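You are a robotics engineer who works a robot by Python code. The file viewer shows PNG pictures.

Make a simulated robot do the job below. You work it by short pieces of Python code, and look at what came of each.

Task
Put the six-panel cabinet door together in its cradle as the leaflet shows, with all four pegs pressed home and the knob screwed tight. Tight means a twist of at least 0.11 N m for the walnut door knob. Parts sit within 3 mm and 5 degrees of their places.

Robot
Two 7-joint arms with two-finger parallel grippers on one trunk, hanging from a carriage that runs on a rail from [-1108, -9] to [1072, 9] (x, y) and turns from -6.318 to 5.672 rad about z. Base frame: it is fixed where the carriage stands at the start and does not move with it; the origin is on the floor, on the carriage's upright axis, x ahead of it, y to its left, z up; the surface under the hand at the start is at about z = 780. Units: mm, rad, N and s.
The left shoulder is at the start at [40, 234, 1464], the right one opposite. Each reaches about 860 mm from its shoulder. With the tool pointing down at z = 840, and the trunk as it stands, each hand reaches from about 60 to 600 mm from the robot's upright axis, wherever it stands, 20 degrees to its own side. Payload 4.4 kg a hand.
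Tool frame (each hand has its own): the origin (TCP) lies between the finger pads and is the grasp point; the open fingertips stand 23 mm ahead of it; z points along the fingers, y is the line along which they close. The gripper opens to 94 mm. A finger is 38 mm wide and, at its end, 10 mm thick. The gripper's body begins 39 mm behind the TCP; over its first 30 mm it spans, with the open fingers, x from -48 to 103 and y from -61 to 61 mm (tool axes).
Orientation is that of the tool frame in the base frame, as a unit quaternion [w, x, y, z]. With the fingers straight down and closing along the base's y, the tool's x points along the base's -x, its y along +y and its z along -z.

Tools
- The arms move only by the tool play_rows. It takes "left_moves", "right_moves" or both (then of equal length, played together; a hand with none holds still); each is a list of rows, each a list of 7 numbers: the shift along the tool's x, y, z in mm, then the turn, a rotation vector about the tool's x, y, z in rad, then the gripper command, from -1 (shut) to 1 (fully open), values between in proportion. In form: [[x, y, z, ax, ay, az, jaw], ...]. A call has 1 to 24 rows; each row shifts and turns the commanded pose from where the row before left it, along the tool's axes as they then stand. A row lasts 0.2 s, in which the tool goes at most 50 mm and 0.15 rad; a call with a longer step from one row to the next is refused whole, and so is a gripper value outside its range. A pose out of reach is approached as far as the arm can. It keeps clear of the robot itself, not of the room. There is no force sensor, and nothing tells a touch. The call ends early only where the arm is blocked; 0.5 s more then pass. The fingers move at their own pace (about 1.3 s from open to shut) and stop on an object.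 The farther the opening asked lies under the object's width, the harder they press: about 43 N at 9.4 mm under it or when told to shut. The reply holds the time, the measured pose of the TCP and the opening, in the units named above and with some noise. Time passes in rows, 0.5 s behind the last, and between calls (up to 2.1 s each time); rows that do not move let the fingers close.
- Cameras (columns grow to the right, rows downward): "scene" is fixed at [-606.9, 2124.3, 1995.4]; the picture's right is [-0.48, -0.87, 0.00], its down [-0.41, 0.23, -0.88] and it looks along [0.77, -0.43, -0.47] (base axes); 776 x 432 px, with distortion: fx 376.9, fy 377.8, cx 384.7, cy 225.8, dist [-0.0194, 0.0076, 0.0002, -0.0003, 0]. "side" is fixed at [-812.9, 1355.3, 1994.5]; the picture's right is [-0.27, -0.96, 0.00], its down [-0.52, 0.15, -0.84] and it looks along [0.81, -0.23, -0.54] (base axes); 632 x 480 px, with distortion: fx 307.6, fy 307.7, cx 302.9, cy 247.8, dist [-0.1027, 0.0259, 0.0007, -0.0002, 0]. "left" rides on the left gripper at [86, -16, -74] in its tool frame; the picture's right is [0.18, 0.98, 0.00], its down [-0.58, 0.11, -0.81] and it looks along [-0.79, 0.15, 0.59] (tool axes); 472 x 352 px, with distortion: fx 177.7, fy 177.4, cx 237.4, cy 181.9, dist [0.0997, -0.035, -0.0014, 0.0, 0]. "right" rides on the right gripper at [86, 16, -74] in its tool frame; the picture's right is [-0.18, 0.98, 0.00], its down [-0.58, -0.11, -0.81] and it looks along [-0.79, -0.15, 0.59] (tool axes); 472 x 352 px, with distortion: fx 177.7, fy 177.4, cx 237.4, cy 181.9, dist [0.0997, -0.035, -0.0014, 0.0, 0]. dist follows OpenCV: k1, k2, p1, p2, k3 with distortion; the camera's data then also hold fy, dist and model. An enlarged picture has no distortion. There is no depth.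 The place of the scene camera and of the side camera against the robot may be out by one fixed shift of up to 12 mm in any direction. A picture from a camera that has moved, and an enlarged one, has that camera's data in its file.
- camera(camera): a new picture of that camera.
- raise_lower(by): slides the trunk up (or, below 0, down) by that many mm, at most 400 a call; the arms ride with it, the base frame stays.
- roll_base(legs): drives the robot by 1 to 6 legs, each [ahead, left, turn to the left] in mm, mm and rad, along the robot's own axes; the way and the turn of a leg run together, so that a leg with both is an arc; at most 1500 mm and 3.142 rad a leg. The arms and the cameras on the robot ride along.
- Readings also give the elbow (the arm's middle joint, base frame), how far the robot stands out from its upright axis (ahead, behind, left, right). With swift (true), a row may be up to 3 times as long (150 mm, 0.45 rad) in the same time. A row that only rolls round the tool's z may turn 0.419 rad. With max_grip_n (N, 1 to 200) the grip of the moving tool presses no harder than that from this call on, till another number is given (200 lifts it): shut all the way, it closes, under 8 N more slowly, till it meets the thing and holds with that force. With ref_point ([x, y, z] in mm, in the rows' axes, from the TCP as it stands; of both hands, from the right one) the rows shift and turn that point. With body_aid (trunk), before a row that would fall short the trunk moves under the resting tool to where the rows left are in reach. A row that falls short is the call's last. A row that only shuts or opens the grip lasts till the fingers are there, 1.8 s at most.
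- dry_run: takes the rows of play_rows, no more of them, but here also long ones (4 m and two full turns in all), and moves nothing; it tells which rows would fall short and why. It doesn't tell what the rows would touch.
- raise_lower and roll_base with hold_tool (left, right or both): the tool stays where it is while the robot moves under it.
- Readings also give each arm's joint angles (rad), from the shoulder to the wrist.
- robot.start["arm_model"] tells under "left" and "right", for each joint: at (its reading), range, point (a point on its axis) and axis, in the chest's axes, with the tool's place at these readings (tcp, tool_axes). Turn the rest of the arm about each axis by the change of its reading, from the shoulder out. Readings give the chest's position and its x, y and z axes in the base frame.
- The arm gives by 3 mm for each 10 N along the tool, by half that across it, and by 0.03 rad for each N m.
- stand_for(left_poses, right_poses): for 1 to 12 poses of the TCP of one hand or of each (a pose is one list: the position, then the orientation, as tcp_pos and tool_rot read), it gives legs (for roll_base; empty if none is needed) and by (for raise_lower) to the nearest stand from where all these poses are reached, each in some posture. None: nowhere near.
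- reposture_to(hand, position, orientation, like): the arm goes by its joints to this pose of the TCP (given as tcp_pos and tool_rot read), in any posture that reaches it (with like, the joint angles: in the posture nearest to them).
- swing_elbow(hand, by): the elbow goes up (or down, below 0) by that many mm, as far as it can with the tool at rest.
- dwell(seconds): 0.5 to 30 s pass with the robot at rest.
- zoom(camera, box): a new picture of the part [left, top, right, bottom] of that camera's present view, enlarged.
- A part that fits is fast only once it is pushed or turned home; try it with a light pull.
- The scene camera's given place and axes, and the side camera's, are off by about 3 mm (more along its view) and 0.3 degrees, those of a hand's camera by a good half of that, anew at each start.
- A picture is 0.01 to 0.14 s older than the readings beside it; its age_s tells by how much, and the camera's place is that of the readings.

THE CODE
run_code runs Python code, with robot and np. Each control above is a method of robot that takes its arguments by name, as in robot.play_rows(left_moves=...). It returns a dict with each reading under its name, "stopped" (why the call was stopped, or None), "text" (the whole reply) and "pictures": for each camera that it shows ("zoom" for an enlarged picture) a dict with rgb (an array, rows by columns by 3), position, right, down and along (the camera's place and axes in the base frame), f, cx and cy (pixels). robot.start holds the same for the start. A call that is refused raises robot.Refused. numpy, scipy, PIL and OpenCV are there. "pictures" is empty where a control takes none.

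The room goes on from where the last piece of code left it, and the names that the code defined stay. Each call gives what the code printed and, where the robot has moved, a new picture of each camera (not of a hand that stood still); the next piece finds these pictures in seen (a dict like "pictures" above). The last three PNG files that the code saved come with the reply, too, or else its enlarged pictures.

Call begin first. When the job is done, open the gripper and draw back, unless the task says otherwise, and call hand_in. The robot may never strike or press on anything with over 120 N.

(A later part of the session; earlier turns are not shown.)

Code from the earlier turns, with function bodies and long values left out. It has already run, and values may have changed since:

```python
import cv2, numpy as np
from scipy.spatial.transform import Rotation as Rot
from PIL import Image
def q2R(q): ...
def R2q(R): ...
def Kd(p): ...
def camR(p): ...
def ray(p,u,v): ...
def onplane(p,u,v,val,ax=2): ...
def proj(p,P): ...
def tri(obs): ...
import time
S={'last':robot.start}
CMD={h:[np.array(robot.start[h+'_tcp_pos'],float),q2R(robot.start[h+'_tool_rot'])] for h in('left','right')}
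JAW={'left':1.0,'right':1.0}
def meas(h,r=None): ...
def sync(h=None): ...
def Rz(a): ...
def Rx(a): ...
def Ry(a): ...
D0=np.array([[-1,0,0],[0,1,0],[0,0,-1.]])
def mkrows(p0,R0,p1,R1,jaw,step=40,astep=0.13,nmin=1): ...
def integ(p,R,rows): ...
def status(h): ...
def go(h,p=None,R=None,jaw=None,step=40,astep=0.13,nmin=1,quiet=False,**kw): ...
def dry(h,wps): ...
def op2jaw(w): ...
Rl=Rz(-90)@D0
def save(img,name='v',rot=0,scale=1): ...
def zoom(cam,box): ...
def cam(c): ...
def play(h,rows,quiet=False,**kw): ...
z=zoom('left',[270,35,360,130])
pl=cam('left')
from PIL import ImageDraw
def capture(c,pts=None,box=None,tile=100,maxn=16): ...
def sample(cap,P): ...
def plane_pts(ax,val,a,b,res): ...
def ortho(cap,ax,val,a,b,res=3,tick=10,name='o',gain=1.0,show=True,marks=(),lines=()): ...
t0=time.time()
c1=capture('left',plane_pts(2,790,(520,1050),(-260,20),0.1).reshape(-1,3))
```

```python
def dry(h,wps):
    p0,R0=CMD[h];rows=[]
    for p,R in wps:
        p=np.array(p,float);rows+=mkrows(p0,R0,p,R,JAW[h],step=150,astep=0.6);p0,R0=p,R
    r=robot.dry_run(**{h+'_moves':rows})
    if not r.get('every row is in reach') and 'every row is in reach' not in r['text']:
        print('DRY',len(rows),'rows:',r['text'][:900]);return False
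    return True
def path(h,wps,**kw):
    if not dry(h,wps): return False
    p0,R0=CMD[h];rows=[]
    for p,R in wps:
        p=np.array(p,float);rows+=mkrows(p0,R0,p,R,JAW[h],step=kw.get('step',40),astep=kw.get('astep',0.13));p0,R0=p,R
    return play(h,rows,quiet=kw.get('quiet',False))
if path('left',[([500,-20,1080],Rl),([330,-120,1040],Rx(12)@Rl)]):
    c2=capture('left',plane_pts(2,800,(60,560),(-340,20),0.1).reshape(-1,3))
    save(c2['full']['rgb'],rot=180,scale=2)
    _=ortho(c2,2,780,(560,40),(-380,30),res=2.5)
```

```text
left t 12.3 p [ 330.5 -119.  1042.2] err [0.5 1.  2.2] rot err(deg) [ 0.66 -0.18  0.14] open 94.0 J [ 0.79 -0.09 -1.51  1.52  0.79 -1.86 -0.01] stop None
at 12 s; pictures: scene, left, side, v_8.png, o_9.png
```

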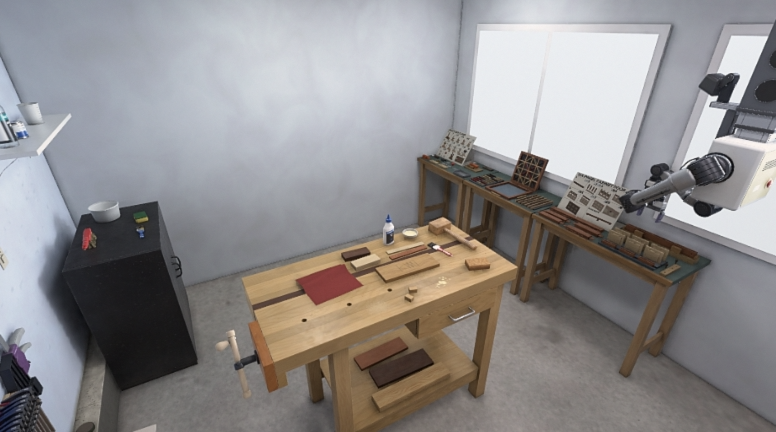

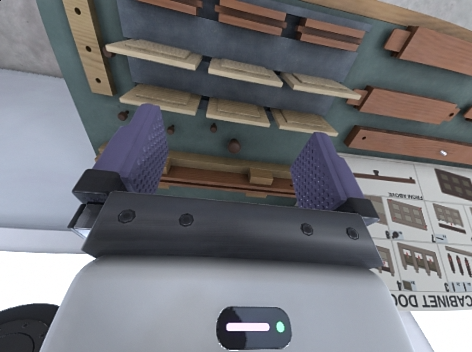

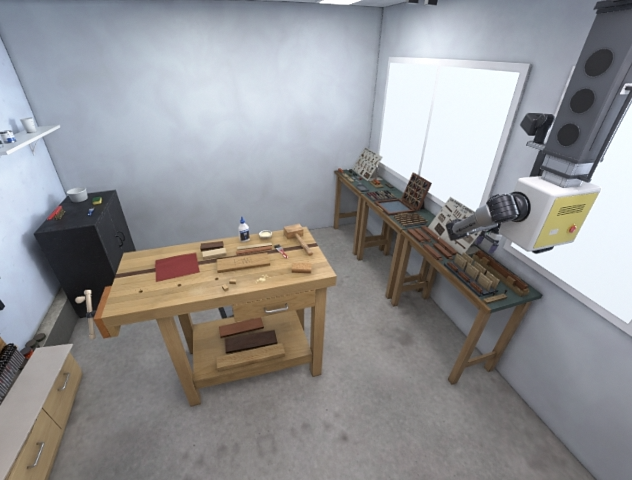

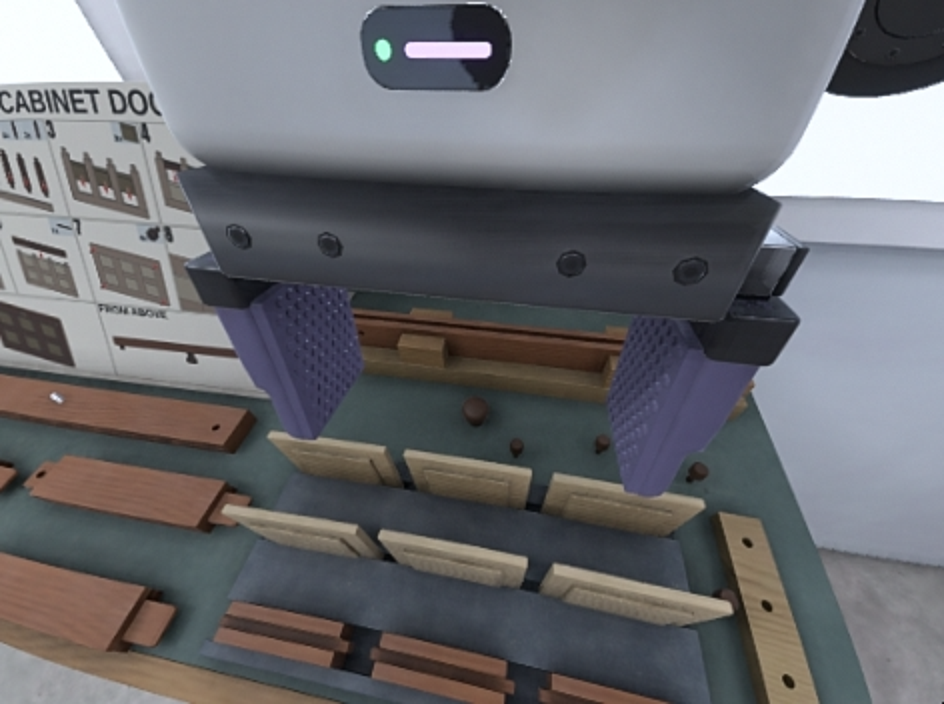

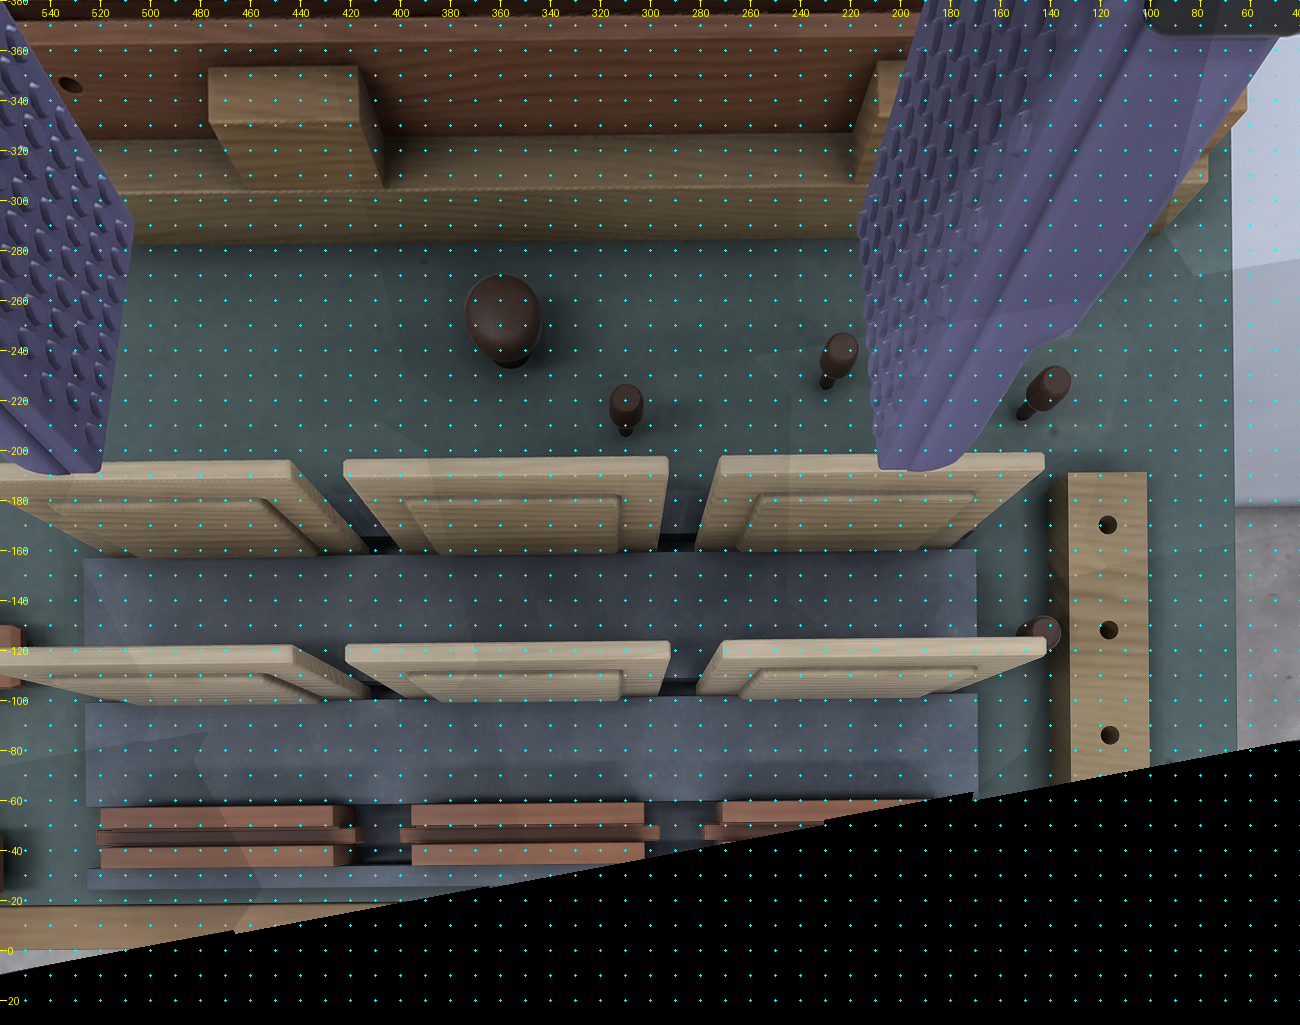

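```python
AM=robot.start['arm_model']
def fk(h,q,chest=None,axes=None,full=False):
    m=AM[h];T=np.eye(4);pts=[]
    for i in range(7):
        pts.append(T[:3,:3]@np.array(m['point'][i])+T[:3,3])
        a=np.array(m['axis'][i]);a=a/np.linalg.norm(a);R=Rot.from_rotvec(a*(q[i]-m['at'][i])).as_matrix();p=np.array(m['point'][i])
        Ti=np.eye(4);Ti[:3,:3]=R;Ti[:3,3]=p-R@p;T=T@Ti
    p=T[:3,:3]@np.array(m['tcp'])+T[:3,3];R=T[:3,:3]@np.array(m['tool_axes']).T
    C=np.array(S['last']['chest position']) if chest is None else np.array(chest);A=np.array(S['last']['chest axes']).T if axes is None else axes
    if full: return A@p+C,A@R,np.array(pts)@A.T+C
    return A@p+C,A@R
for h in ('left','right'):
    print(fk(h,S['last'][h+'_joint angles'])[0],meas(h)[0])
if path('left',[([400,-200,1000],Rx(12)@Rl)]):
    c3=capture('left',plane_pts(2,820,(60,560),(-440,-100),0.1).reshape(-1,3))
    save(c3['full']['rgb'],rot=180,scale=2)
    _=ortho(c3,2,780,(600,40),(-520,-100),res=2.5)
```

```text
[ 330.83 -118.84 1040.88] [ 330.5 -119.  1042.2]
[ 466.53 -361.73 1067.46] [ 466.2 -363.7 1066.6]
left t 13.8 p [ 402.  -197.9  997.3] err [ 2.   2.1 -2.7] rot err(deg) [0.59 0.06 0.25] open 94.0 J [ 0.89 -0.4  -1.61  0.82  0.89 -1.54 -0.25] stop None
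at 14 s; pictures: scene, left, side, v_10.png, o_11.png
```

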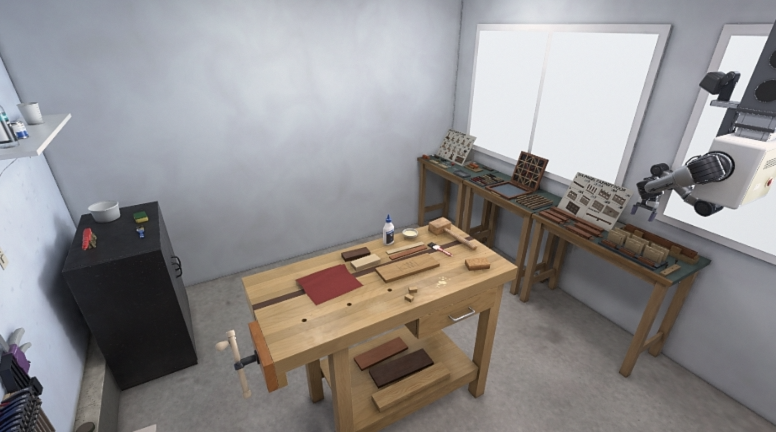

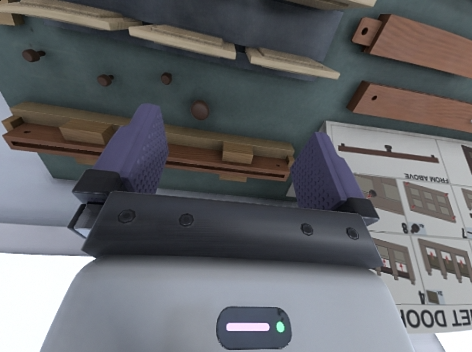

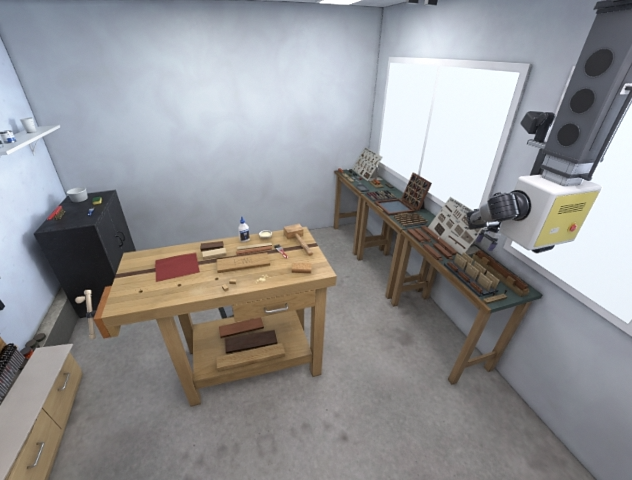

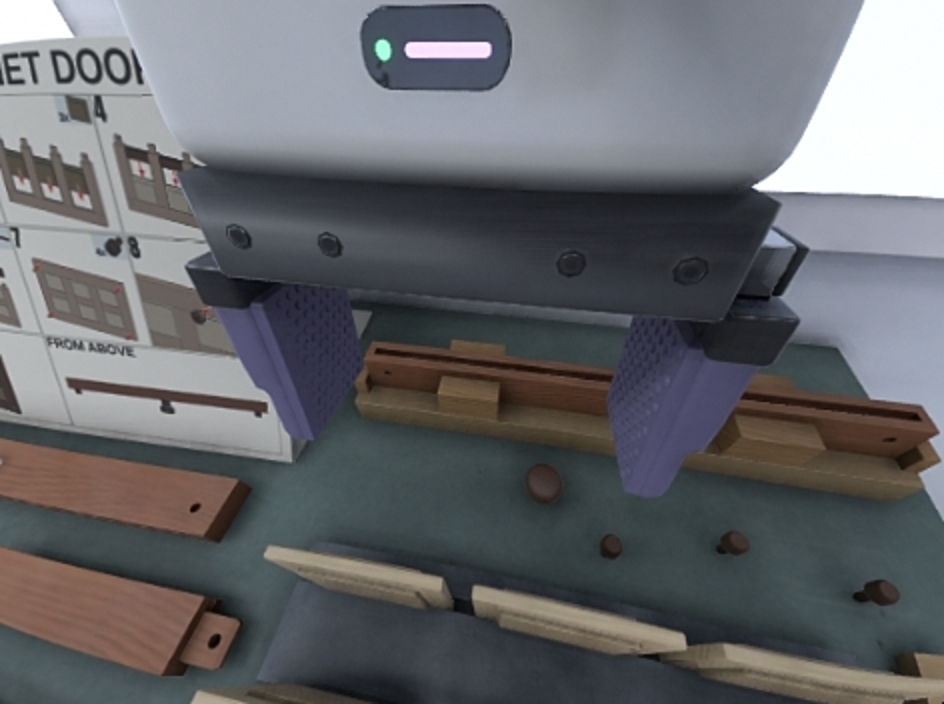

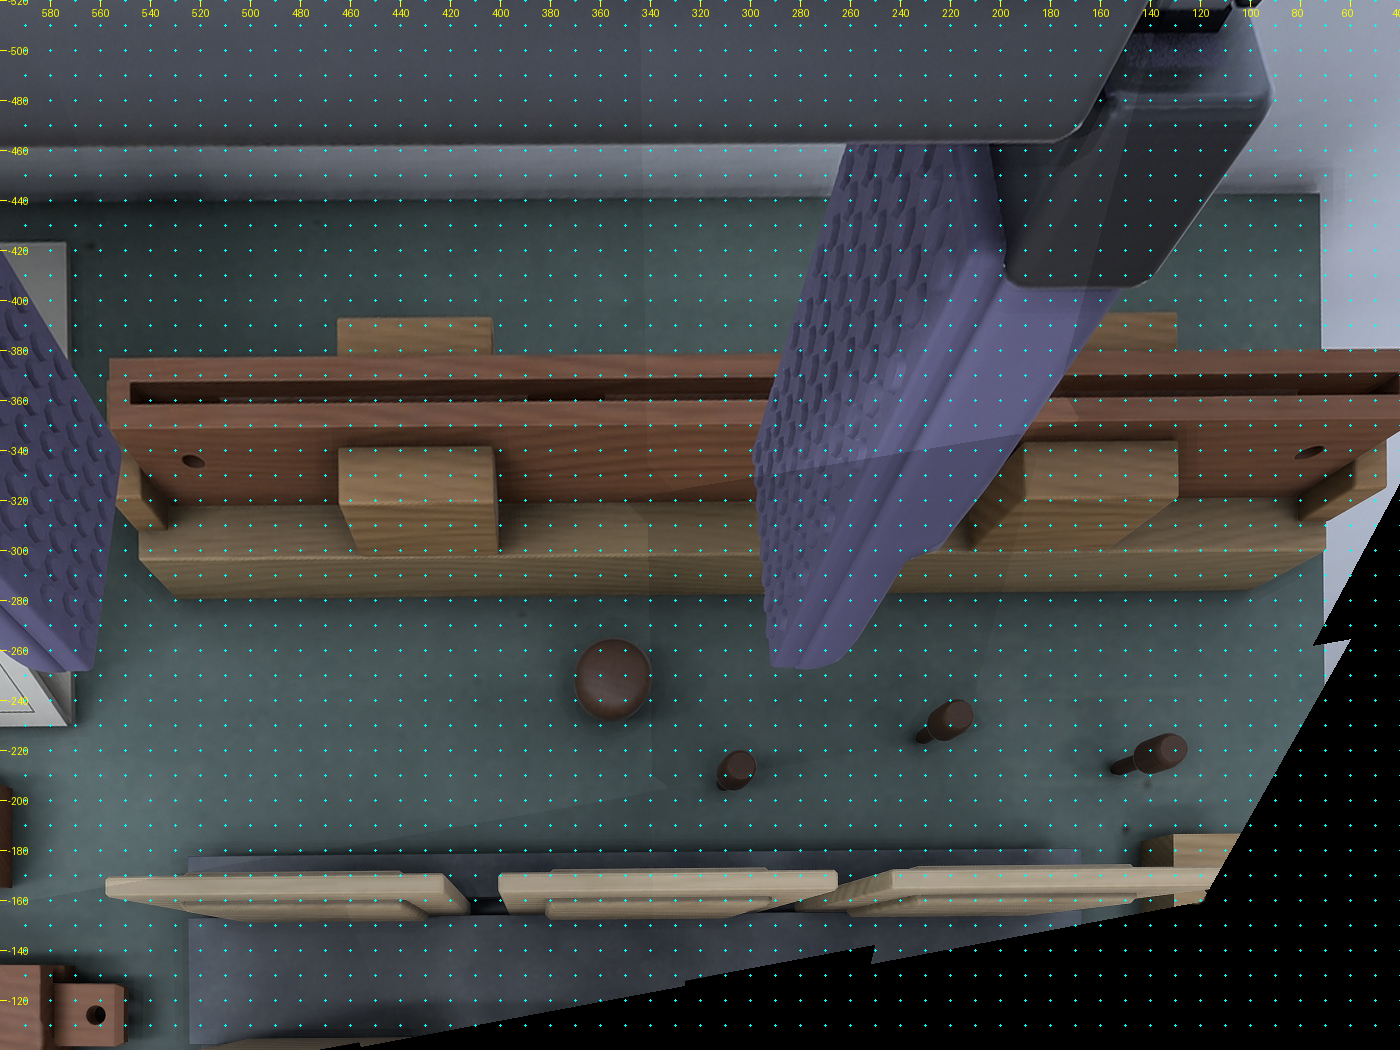

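```python
def elb(): print('elbows',S['last']['left_elbow'],S['last']['right_elbow'],'out',S['last']['stands out'],'chest',S['last']['chest position'],'trunk',S['last']['trunk travel left (down, up)'])
path('left',[([380,0,1020],Rl),([330,180,1000],D0)]);elb()
path('right',[([400,-250,1040],D0),([300,-200,1000],D0)]);elb()
```

```text
left t 18.1 p [ 330.7  179.8 1002.9] err [ 0.7 -0.2  2.9] rot err(deg) [ 0.34 -0.    0.23] open 94.0 J [ 0.48  0.75 -1.21  2.04  0.71 -1.51  1.18] stop None
elbows [187.8, 468.5, 1211.9] [159.8, -335.5, 1124.5] out [514.0, 94.0, 545.0, 424.0] chest [-0.6, 0.3, 1462.8] trunk [-681.0, 89.0]
right t 20.0 p [ 299.7 -198.  1001. ] err [-0.3  2.   1. ] rot err(deg) [-0.11 -0.11 -0.11] open 93.9 J [-0.23  0.08 -0.17  2.12  0.04 -1.88  0.19] stop None
elbows [185.4, 469.1, 1208.9] [-11.5, -257.7, 1092.3] out [381.0, 94.0, 544.0, 315.0] chest [-0.6, 0.4, 1462.2] trunk [-681.0, 89.0]
at 20 s; pictures: scene, right, left, side
```

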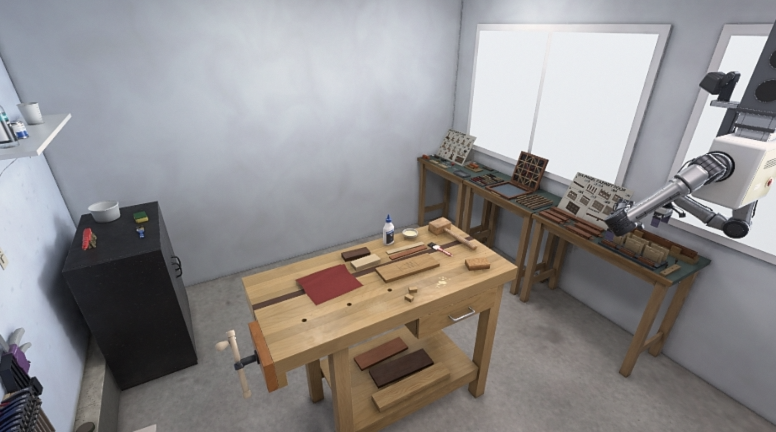

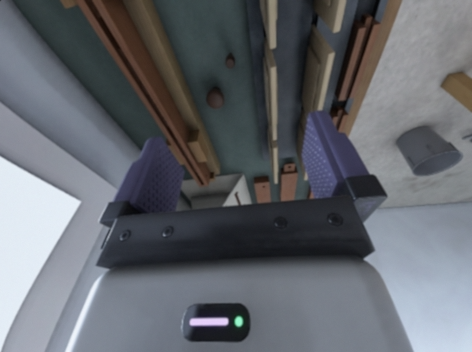

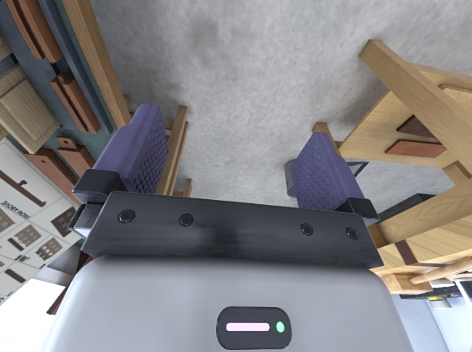

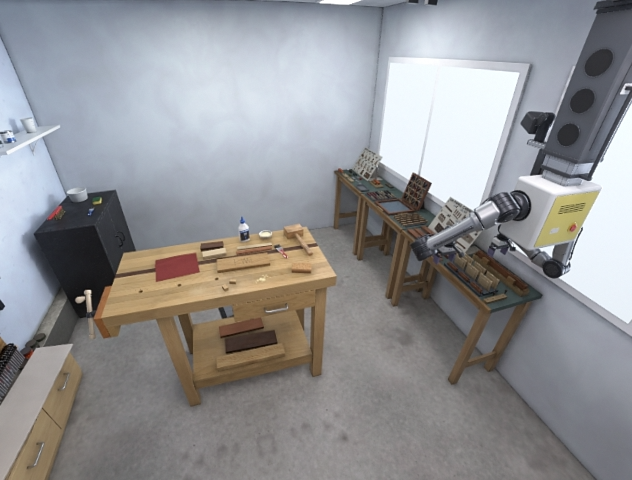

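```python
c4=capture('right',plane_pts(2,820,(200,560),(-400,-20),0.1).reshape(-1,3))
def lift(by,**kw):
    z0=S['last']['chest position'][2];r=robot.raise_lower(by=by,**kw);S['last']=r;print(r['stopped']);sync();elb()
lift(80)
for h,s in(('left',1),('right',-1)):
    path(h,[([230,s*200,1020],D0)]);elb()
_=ortho(c4,2,780,(600,200),(-480,0),res=2.5)
```

```text
None
elbows [189.1, 468.9, 1291.4] [-11.6, -255.6, 1173.2] out [381.0, 94.0, 545.0, 314.0] chest [-0.1, 0.8, 1543.3] trunk [-761.0, 9.0]
left t 22.5 p [ 230.2  200.7 1019.5] err [ 0.2  0.7 -0.5] rot err(deg) [ 0.34 -0.11  0.11] open 94.0 J [ 0.27  0.83 -1.31  2.08  0.47 -1.35  1.26] stop None
elbows [121.3, 489.0, 1281.1] [-13.4, -258.1, 1170.4] out [349.0, 94.0, 565.0, 314.0] chest [0.1, 0.8, 1543.3] trunk [-761.0, 9.0]
right t 23.5 p [ 228.9 -200.2 1021. ] err [-1.1 -0.2  1. ] rot err(deg) [0. 0. 0.] open 93.9 J [-0.44  0.1  -0.18  2.09  0.01 -1.63  0.2 ] stop None
elbows [121.3, 489.0, 1281.1] [-92.6, -263.8, 1194.0] out [279.0, 159.0, 565.0, 325.0] chest [0.0, 0.8, 1543.3] trunk [-761.0, 9.0]
at 23 s; pictures: scene, right, left, side, o_12.png
```

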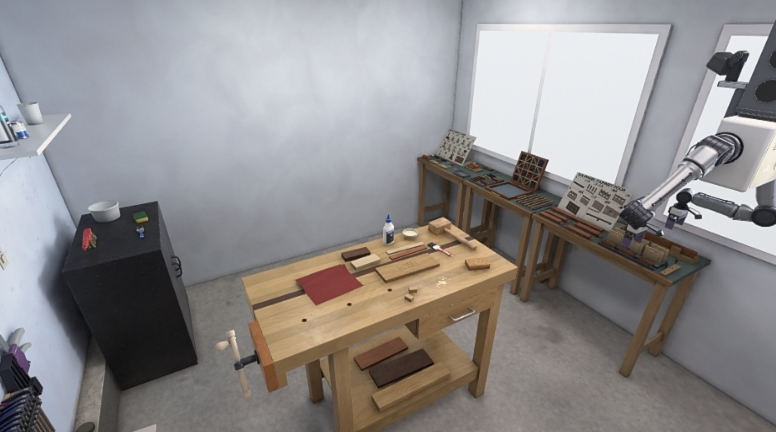

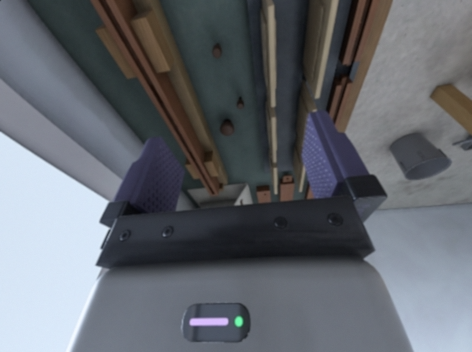

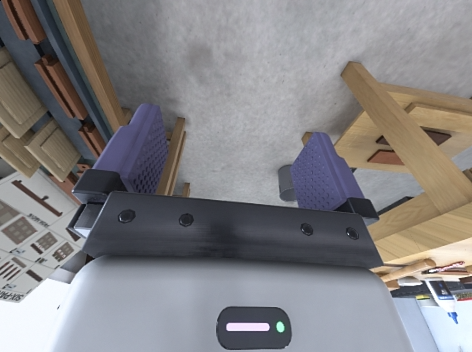

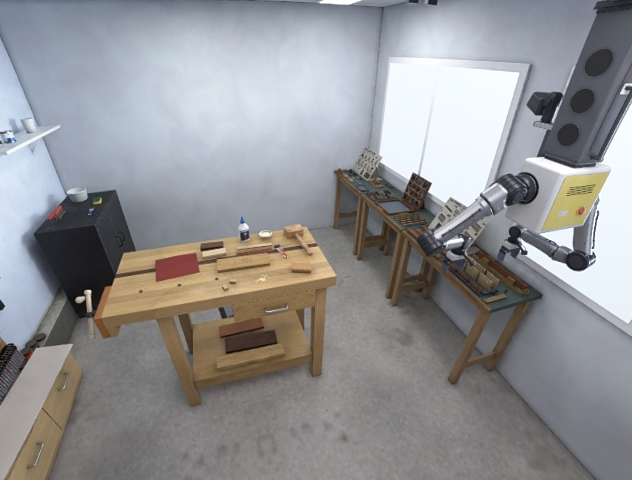

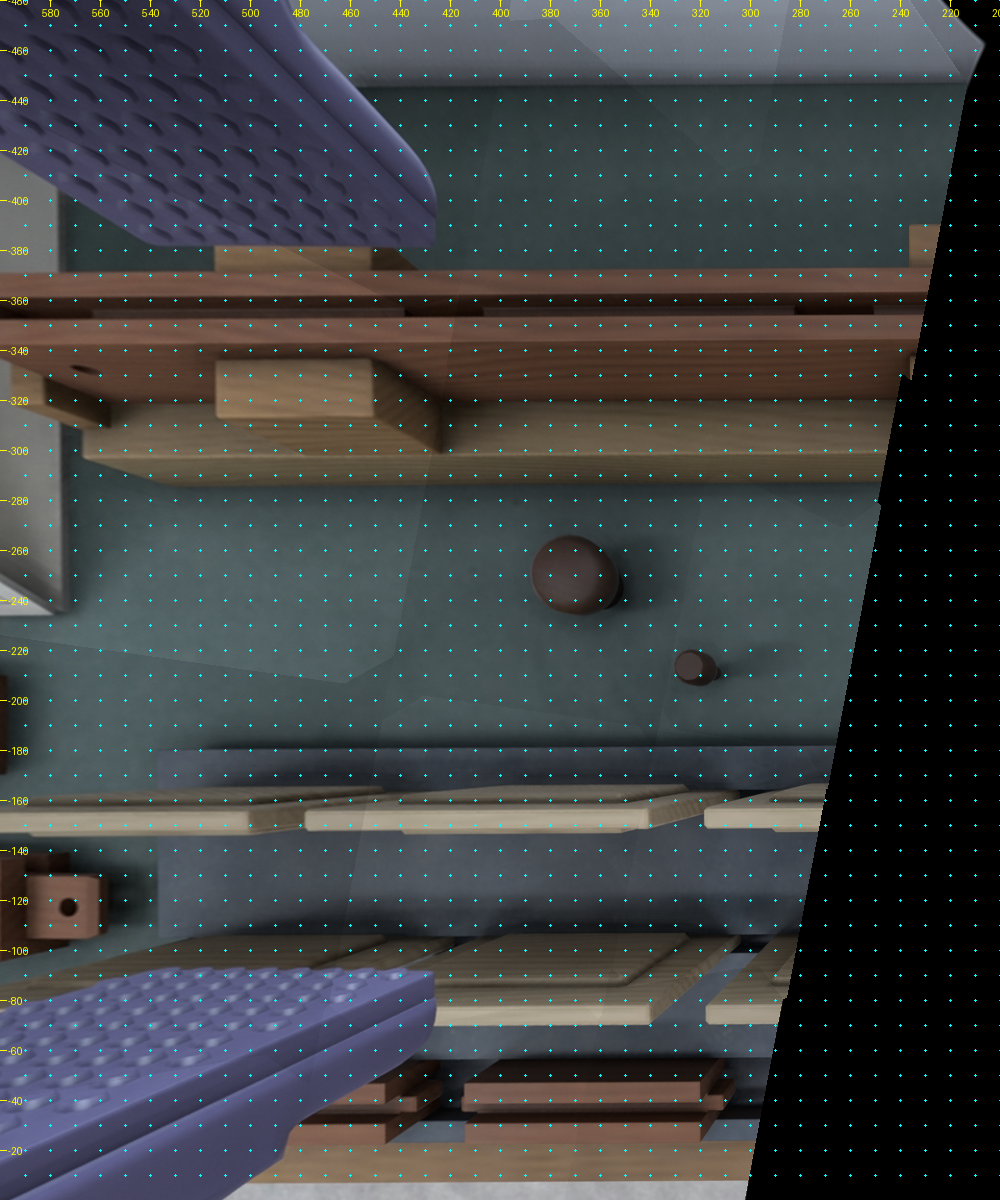

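```python
def roll(legs,**kw):
    r=robot.roll_base(legs=legs,**kw);S['last']=r;print(r['stopped'],r['robot x, y, heading']);sync();elb();return r
r=roll([[0,0,-1.5708]]);print(r['text'])
if not r['stopped']:
    r=roll([[0,310,0]]);print(r['text'])
```

```text
None [-0.1, -1.6, -1.567]
elbows [492.0, -117.6, 1284.1] [-267.4, 90.9, 1194.5] out [279.0, 159.0, 566.0, 325.0] chest [-0.1, 0.8, 1543.3] trunk [-761.0, 9.0]
clock: 27.5
left_tcp_pos: [202.9, -228.5, 1019.4]
left_tool_rot: [-0.001, 0.705, 0.71, 0.001]
left_opening: 94.0
left_joint angles: [0.272, 0.838, -1.309, 2.08, 0.48, -1.342, 1.26]
left_elbow: [492.0, -117.6, 1284.1]
right_tcp_pos: [-199.2, -230.7, 1021.1]
right_tool_rot: [0.001, 0.705, 0.709, 0.0]
right_opening: 93.9
right_joint angles: [-0.44, 0.099, -0.178, 2.086, 0.014, -1.635, 0.204]
right_elbow: [-267.4, 90.9, 1194.5]
trunk travel left (down, up): [-761.0, 9.0]
robot x, y, heading: [-0.1, -1.6, -1.567]
stands out: [279.0, 159.0, 566.0, 325.0]
chest position: [-0.1, 0.8, 1543.3]
chest axes: [[0.0062, -1.0, 0.0], [1.0, 0.0062, -0.0001], [0.0001, 0.0, 1.0]]
None [307.1, 0.9, -1.553]
elbows [802.7, -113.3, 1284.5] [38.9, 86.8, 1194.8] out [279.0, 159.0, 566.0, 324.0] chest [310.6, 2.1, 1542.5] trunk [-761.0, 9.0]
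clock: 29.9
left_tcp_pos: [513.6, -223.5, 1020.4]
left_tool_rot: [-0.001, 0.703, 0.711, 0.001]
left_opening: 94.0
left_joint angles: [0.272, 0.838, -1.309, 2.08, 0.478, -1.342, 1.26]
left_elbow: [802.7, -113.3, 1284.5]
right_tcp_pos: [112.4, -228.4, 1020.9]
right_tool_rot: [0.0, 0.703, 0.711, 0.0]
right_opening: 93.9
right_joint angles: [-0.44, 0.099, -0.178, 2.086, 0.014, -1.635, 0.204]
right_elbow: [38.9, 86.8, 1194.8]
trunk travel left (down, up): [-761.0, 9.0]
robot x, y, heading: [307.1, 0.9, -1.553]
stands out: [279.0, 159.0, 566.0, 324.0]
chest position: [310.6, 2.1, 1542.5]
chest axes: [[0.0115, -0.9999, 0.0], [0.9999, 0.0115, 0.0001], [-0.0001, 0.0, 1.0]]
at 30 s; pictures: scene, right, left, side
```

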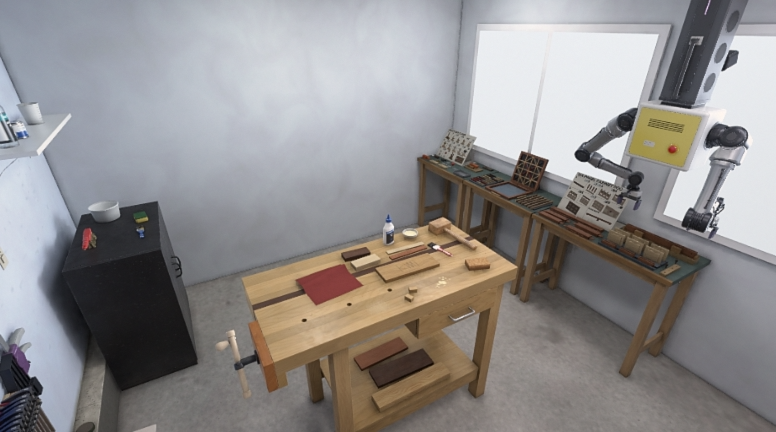

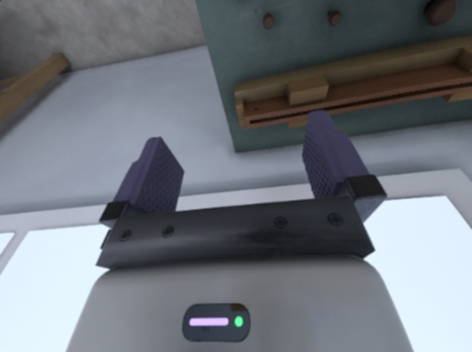

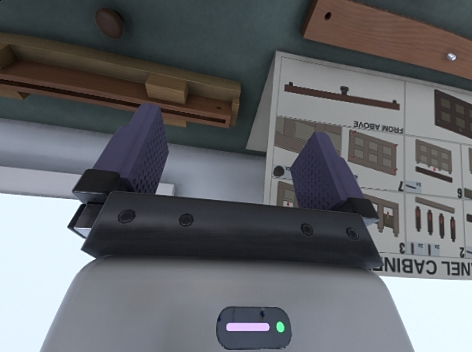

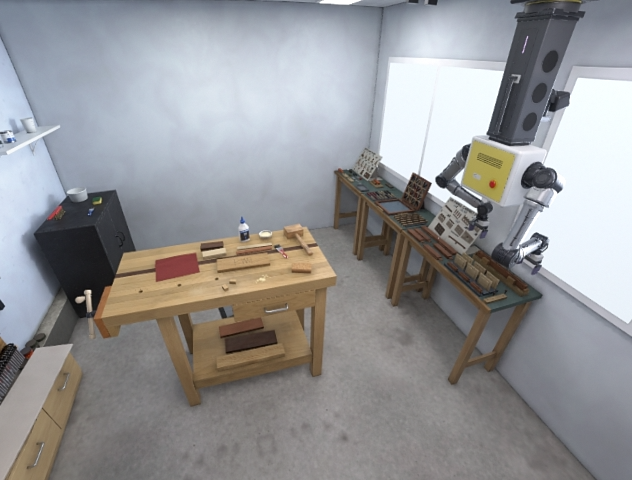

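```python
L=[]
for i in range(6):
    r=robot.dwell(seconds=0.5);S['last']=r;p=cam('left');pp,RR=meas('left')
    print(pp,r['left_tool_rot'],r['left_joint angles'],'cam',p['position'],np.round(p['along']*1000,1),RR.T@(p['position']-pp))
print(r['pictures'].keys(), robot.camera(camera='left').keys())
```

```text
[ 514.1 -223.5 1020.3] [-0.001, 0.703, 0.711, 0.001] [0.272, 0.838, -1.309, 2.08, 0.478, -1.342, 1.26] cam [ 495.6 -138.4 1093.5] [ 158.9 -787.8 -594.9] [ 85.51 -17.53 -72.96]
[ 513.9 -224.8 1020.7] [-0.001, 0.703, 0.711, 0.001] [0.272, 0.838, -1.309, 2.08, 0.478, -1.342, 1.26] cam [ 496.1 -139.  1093.7] [ 158.1 -788.6 -594.1] [ 86.2  -16.83 -72.76]
[ 513.9 -224.8 1020.7] [-0.001, 0.703, 0.711, 0.001] [0.272, 0.838, -1.309, 2.08, 0.478, -1.342, 1.26] cam [ 496.1 -139.  1093.7] [ 158.2 -788.6 -594.2] [ 86.2  -16.83 -72.76]
[ 513.9 -224.8 1020.7] [-0.001, 0.703, 0.711, 0.001] [0.272, 0.838, -1.309, 2.08, 0.478, -1.342, 1.26] cam [ 496.  -139.  1093.7] [ 158.1 -788.6 -594.2] [ 86.2  -16.93 -72.76]
[ 513.9 -224.8 1020.7] [-0.001, 0.703, 0.711, 0.001] [0.272, 0.838, -1.309, 2.08, 0.478, -1.342, 1.26] cam [ 496.  -139.  1093.7] [ 158.1 -788.6 -594.2] [ 86.2  -16.93 -72.76]
[ 513.9 -224.8 1020.7] [-0.001, 0.703, 0.711, 0.001] [0.272, 0.838, -1.309, 2.08, 0.478, -1.342, 1.26] cam [ 496.  -139.  1093.7] [ 158.1 -788.6 -594.1] [ 86.2  -16.93 -72.76]
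dict_keys([]) dict_keys(['stopped', 'text', 'taken', 'pictures'])
at 33 s; pictures: scene, side
```

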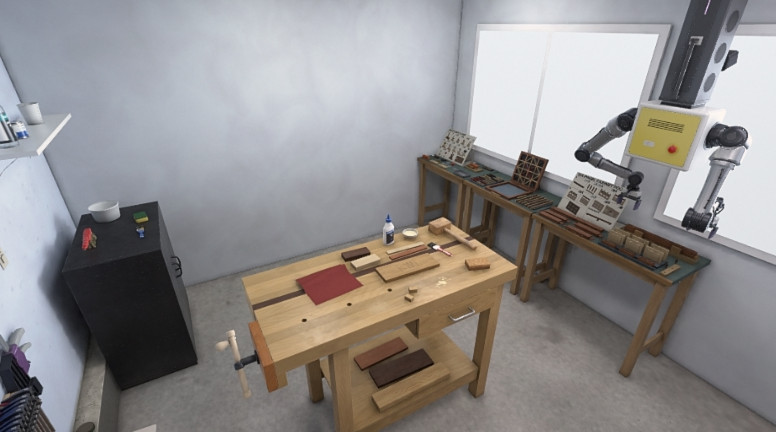

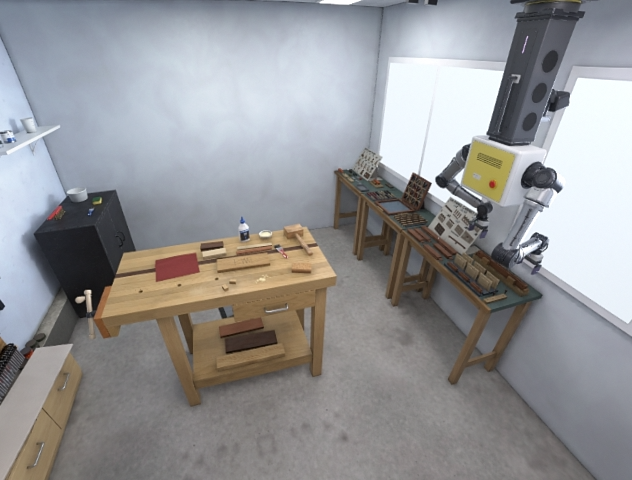

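```python
VIEWS=[]
def grab(h,box=(0,0,472,200),tile=120,maxn=16):
    c=capture(h,box=list(box),tile=tile,maxn=maxn);c['hand']=h;c['tcp']=meas(h);c['cmd']=[x.copy() for x in CMD[h]];VIEWS.append(c);return c
def settle(t=0.5): S['last']=robot.dwell(seconds=t)
grab('right');grab('left')
path('right',[([20,-180,1060],Rl)]);elb()
for p,R in [([420,-170,980],Rx(8)@Rl),([330,-270,960],Rz(55)@Rx(10)@Rl),([400,-260,970],Rz(-60)@Rx(5)@Rl),([420,-270,990],Rz(-100)@Rx(15)@Rl),([330,-120,960],Rx(-10)@Rl)]:
    if path('left',[(p,R)]):
        elb();settle();c=grab('left');pp,RR=c['tcp'];print('  cam in tool',RR.T@(c['full']['position']-pp))
save(np.vstack([np.hstack([VIEWS[i]['full']['rgb'] for i in r]) for r in ((1,2,3),(4,5,6))]))
```

```text
right t 34.6 p [  18.3 -181.4 1057.1] err [-1.7 -1.4 -2.9] rot err(deg) [-0.    0.16  0.16] open 93.9 J [-0.61  0.24  0.04  2.26  0.22 -1.64  0.13] stop None
elbows [802.9, -114.1, 1282.7] [-17.7, 144.1, 1228.0] out [279.0, 212.0, 566.0, 389.0] chest [311.1, 2.0, 1542.5] trunk [-761.0, 9.0]
left t 35.8 p [ 419.9 -170.6  977.7] err [-0.1 -0.6 -2.3] rot err(deg) [ 0.03 -0.08 -0.09] open 94.0 J [ 0.21  0.57 -1.37  1.92  0.46 -1.44  1.3 ] stop None
elbows [720.8, -106.2, 1222.9] [-17.7, 144.1, 1228.0] out [273.0, 212.0, 482.0, 389.0] chest [311.1, 2.2, 1542.5] trunk [-761.0, 9.0]
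  cam in tool [ 86.15 -18.5  -73.31]
left t 38.4 p [ 327.9 -272.6  960.1] err [-2.1 -2.6  0.1] rot err(deg) [ 0.1   0.07 -0.16] open 94.0 J [ 0.16  0.27 -1.04  1.61  0.44 -1.4   1.94] stop None
elbows [617.3, -109.5, 1183.5] [-16.8, 142.6, 1229.4] out [349.0, 212.0, 383.0, 389.0] chest [311.0, 2.2, 1542.9] trunk [-761.0, 9.0]
  cam in tool [ 86.07 -16.35 -74.04]
left t 42.6 p [ 400.3 -260.5  970.1] err [ 0.3 -0.5  0.1] rot err(deg) [ 0.19  0.07 -0.05] open 94.0 J [ 0.57  0.47 -1.65  1.74  0.6  -1.36  0.4 ] stop None
elbows [687.7, -218.4, 1250.4] [-16.8, 142.6, 1229.4] out [330.0, 212.0, 441.0, 389.0] chest [311.1, 2.1, 1542.8] trunk [-761.0, 9.0]
  cam in tool [ 83.77 -15.91 -73.58]
left t 44.7 p [ 420.2 -272.   990.2] err [ 0.2 -2.   0.2] rot err(deg) [0.04 0.01 0.06] open 94.0 J [ 0.76  0.43 -1.88  1.79  0.62 -1.48 -0.09] stop None
elbows [674.1, -270.8, 1280.2] [-15.6, 143.6, 1229.6] out [349.0, 212.0, 434.0, 389.0] chest [311.1, 2.1, 1542.5] trunk [-761.0, 9.0]
  cam in tool [ 85.36 -15.98 -74.03]
left t 48.5 p [ 328.3 -121.6  958.7] err [-1.7 -1.6 -1.3] rot err(deg) [-0.23  0.   -0.  ] open 94.0 J [ 0.07  0.36 -1.49  1.82 -0.09 -1.45  1.5 ] stop None
elbows [647.4, -58.7, 1179.7] [-19.7, 141.7, 1231.8] out [273.0, 212.0, 397.0, 389.0] chest [311.1, 2.0, 1542.7] trunk [-761.0, 9.0]
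  cam in tool [ 87.16 -16.86 -74.77]
at 49 s; pictures: scene, right, left, side, v_13.png
```

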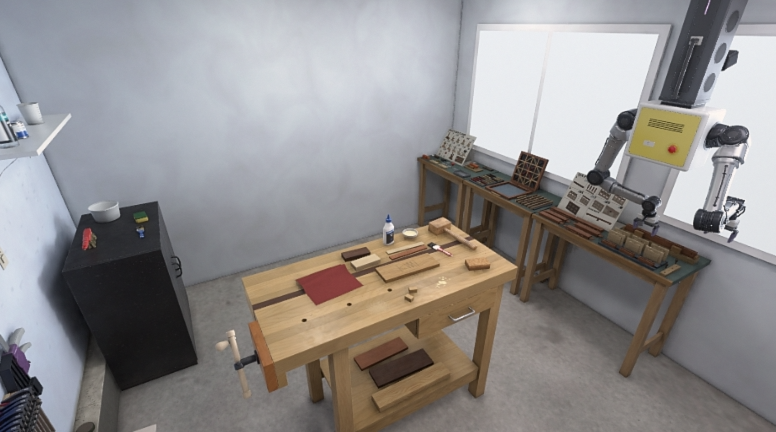

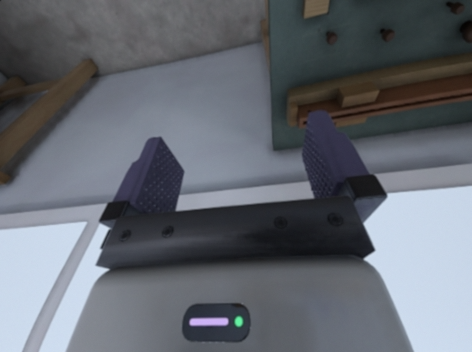

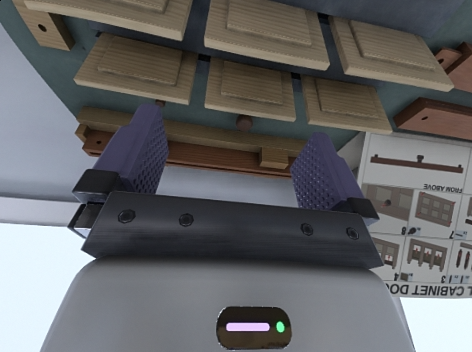

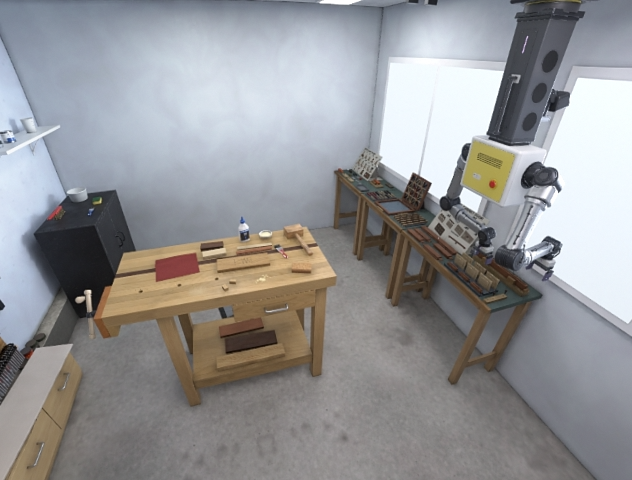

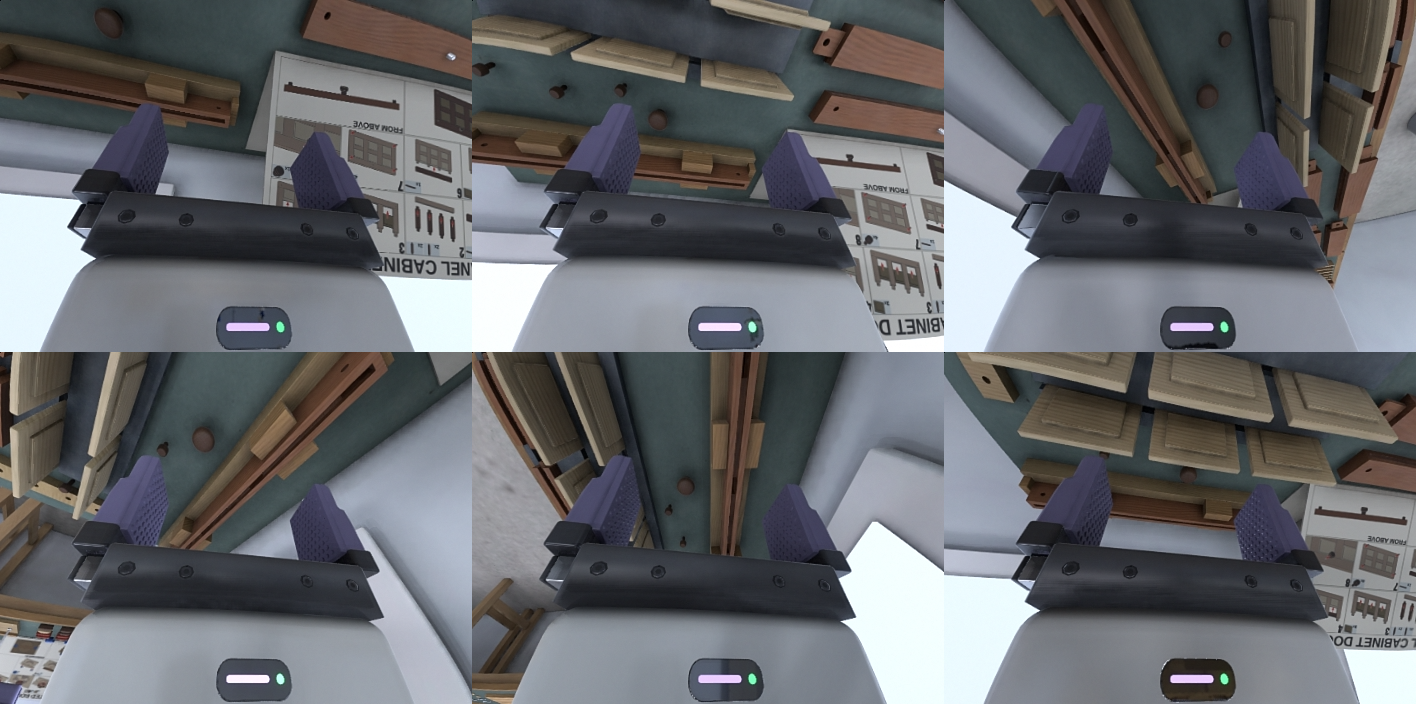

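```python
for p,R in [([560,-100,960],Rx(5)@Rl),([700,-60,960],Rx(15)@Rl),([860,-80,980],Rz(-20)@Rx(15)@Rl),([720,-90,1000],Rz(-90)@Rx(15)@Rl),([700,-40,1060],Rx(-20)@Rl)]:
    if path('left',[(p,R)]):
        elb();settle();c=grab('left');pp,RR=c['tcp'];print('  cam in tool',RR.T@(c['full']['position']-pp))
n=len(VIEWS)
for p,R in [([200,-170,980],Rx(8)@Rl),([260,-270,970],Rz(70)@Rx(10)@Rl),([300,-250,970],Rz(-60)@Rx(10)@Rl),([400,-150,980],Rz(30)@Rx(-5)@Rl),([180,-80,960],Rx(15)@Rl)]:
    if path('right',[(p,R)]):
        elb();settle();c=grab('right');pp,RR=c['tcp'];print('  cam in tool',RR.T@(c['full']['position']-pp))
ims=[v['full']['rgb'][:220] for v in VIEWS[7:]];ims+=[ims[0]*0]*((-len(ims))%3)
save(np.vstack([np.hstack(ims[i:i+3]) for i in range(0,len(ims),3)]))
```

```text
left t 50.6 p [ 557.9 -101.5  959. ] err [-2.1 -1.5 -1. ] rot err(deg) [-0.38  0.42 -0.23] open 94.0 J [ 0.09  0.93 -1.45  2.    0.31 -1.1   1.34] stop None
elbows [827.4, -57.6, 1298.4] [-19.7, 141.7, 1231.8] out [273.0, 212.0, 588.0, 389.0] chest [310.9, 2.1, 1542.6] trunk [-761.0, 9.0]
  cam in tool [ 86.26 -17.25 -74.19]
left t 52.3 p [700.6 -60.3 959.5] err [ 0.6 -0.3 -0.5] rot err(deg) [-0.3   0.09 -0.07] open 94.0 J [ 0.12  1.21 -1.52  1.9   0.61 -0.81  1.08] stop None
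elbows [886.0, -50.6, 1379.4] [-20.6, 142.9, 1228.6] out [273.0, 212.0, 644.0, 389.0] chest [310.9, 2.1, 1542.3] trunk [-761.0, 9.0]
  cam in tool [ 86.8  -17.31 -73.89]
left t 54.2 p [858.5 -81.8 979.6] err [-1.5 -1.8 -0.4] rot err(deg) [-0.14  0.02  0.04] open 94.0 J [ 0.21  1.4  -1.57  1.69  0.91 -0.59  0.36] stop None
elbows [907.3, -48.7, 1449.0] [-20.6, 142.9, 1228.6] out [273.0, 212.0, 660.0, 389.0] chest [311.0, 2.1, 1542.3] trunk [-761.0, 9.0]
  cam in tool [ 86.24 -16.18 -73.69]
left t 57.1 p [719.1 -92.4 998.6] err [-0.9 -2.4 -1.4] rot err(deg) [ 0.    0.05 -0.  ] open 94.0 J [ 0.26  1.25 -1.7   2.06  0.16 -1.08 -0.08] stop None
elbows [890.7, -63.6, 1400.5] [-18.0, 140.5, 1228.0] out [273.0, 212.0, 653.0, 389.0] chest [311.1, 2.1, 1542.7] trunk [-761.0, 9.0]
  cam in tool [ 83.59 -17.1  -74.67]
left t 60.5 p [ 699.3  -41.6 1060.1] err [-0.7 -1.6  0.1] rot err(deg) [-0.11 -0.04  0.25] open 94.0 J [-0.24  1.42 -1.47  2.22 -0.64 -0.9   1.98] stop None
elbows [908.5, -12.2, 1460.5] [-18.0, 140.5, 1228.0] out [273.0, 212.0, 672.0, 389.0] chest [311.1, 2.1, 1542.7] trunk [-761.0, 9.0]
  cam in tool [ 86.75 -17.8  -74.25]
right t 62.5 p [ 201.1 -170.4  981.7] err [ 1.1 -0.4  1.7] rot err(deg) [-0.38  0.01 -0.08] open 93.9 J [-0.49 -0.03 -0.34  1.95 -0.14 -1.61  0.31] stop None
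elbows [909.8, -15.3, 1458.0] [96.5, 112.8, 1203.6] out [273.0, 183.0, 671.0, 294.0] chest [310.9, 2.1, 1542.7] trunk [-761.0, 9.0]
  cam in tool [ 85.95  16.34 -74.4 ]
right t 65.4 p [ 260.  -269.3  970.2] err [0.  0.7 0.2] rot err(deg) [-0.23  0.18 -0.09] open 93.9 J [-0.04  0.1  -0.76  1.65 -0.04 -1.7  -0.45] stop None
elbows [909.8, -15.3, 1458.0] [60.2, -46.7, 1170.1] out [338.0, 94.0, 672.0, 322.0] chest [311.1, 2.2, 1542.7] trunk [-761.0, 9.0]
  cam in tool [ 86.3   15.72 -75.06]
right t 70.0 p [ 300.3 -249.8  968.8] err [ 0.3  0.2 -1.2] rot err(deg) [-0.13 -0.12 -0.24] open 93.9 J [-0.28 -0.17 -0.39  1.69 -0.09 -1.52  1.41] stop None
elbows [909.8, -15.3, 1458.0] [151.7, 34.5, 1183.8] out [320.0, 102.0, 672.0, 301.0] chest [311.1, 2.1, 1542.0] trunk [-761.0, 9.0]
  cam in tool [ 86.98  17.9  -74.96]
right t 73.5 p [ 397.3 -152.3  979. ] err [-2.7 -2.3 -1. ] rot err(deg) [-0.25 -0.15  0.04] open 93.9 J [-0.14  0.02 -1.12  1.65 -0.17 -1.5   0.61] stop None
elbows [909.8, -15.3, 1458.0] [98.3, -0.4, 1170.1] out [273.0, 94.0, 672.0, 303.0] chest [311.1, 2.1, 1542.6] trunk [-761.0, 9.0]
  cam in tool [ 84.72  20.05 -74.4 ]
right t 75.6 p [178.6 -82.1 958.3] err [-1.4 -2.1 -1.7] rot err(deg) [ 0.03  0.1  -0.15] open 93.9 J [-0.44  0.39 -0.72  1.94  0.16 -1.54  0.8 ] stop None
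elbows [909.8, -15.3, 1458.0] [-45.2, 87.5, 1213.0] out [273.0, 168.0, 672.0, 435.0] chest [311.5, 2.4, 1543.0] trunk [-761.0, 9.0]
  cam in tool [ 88.03  18.02 -73.48]
at 76 s; pictures: scene, right, left, side, v_14.png
```

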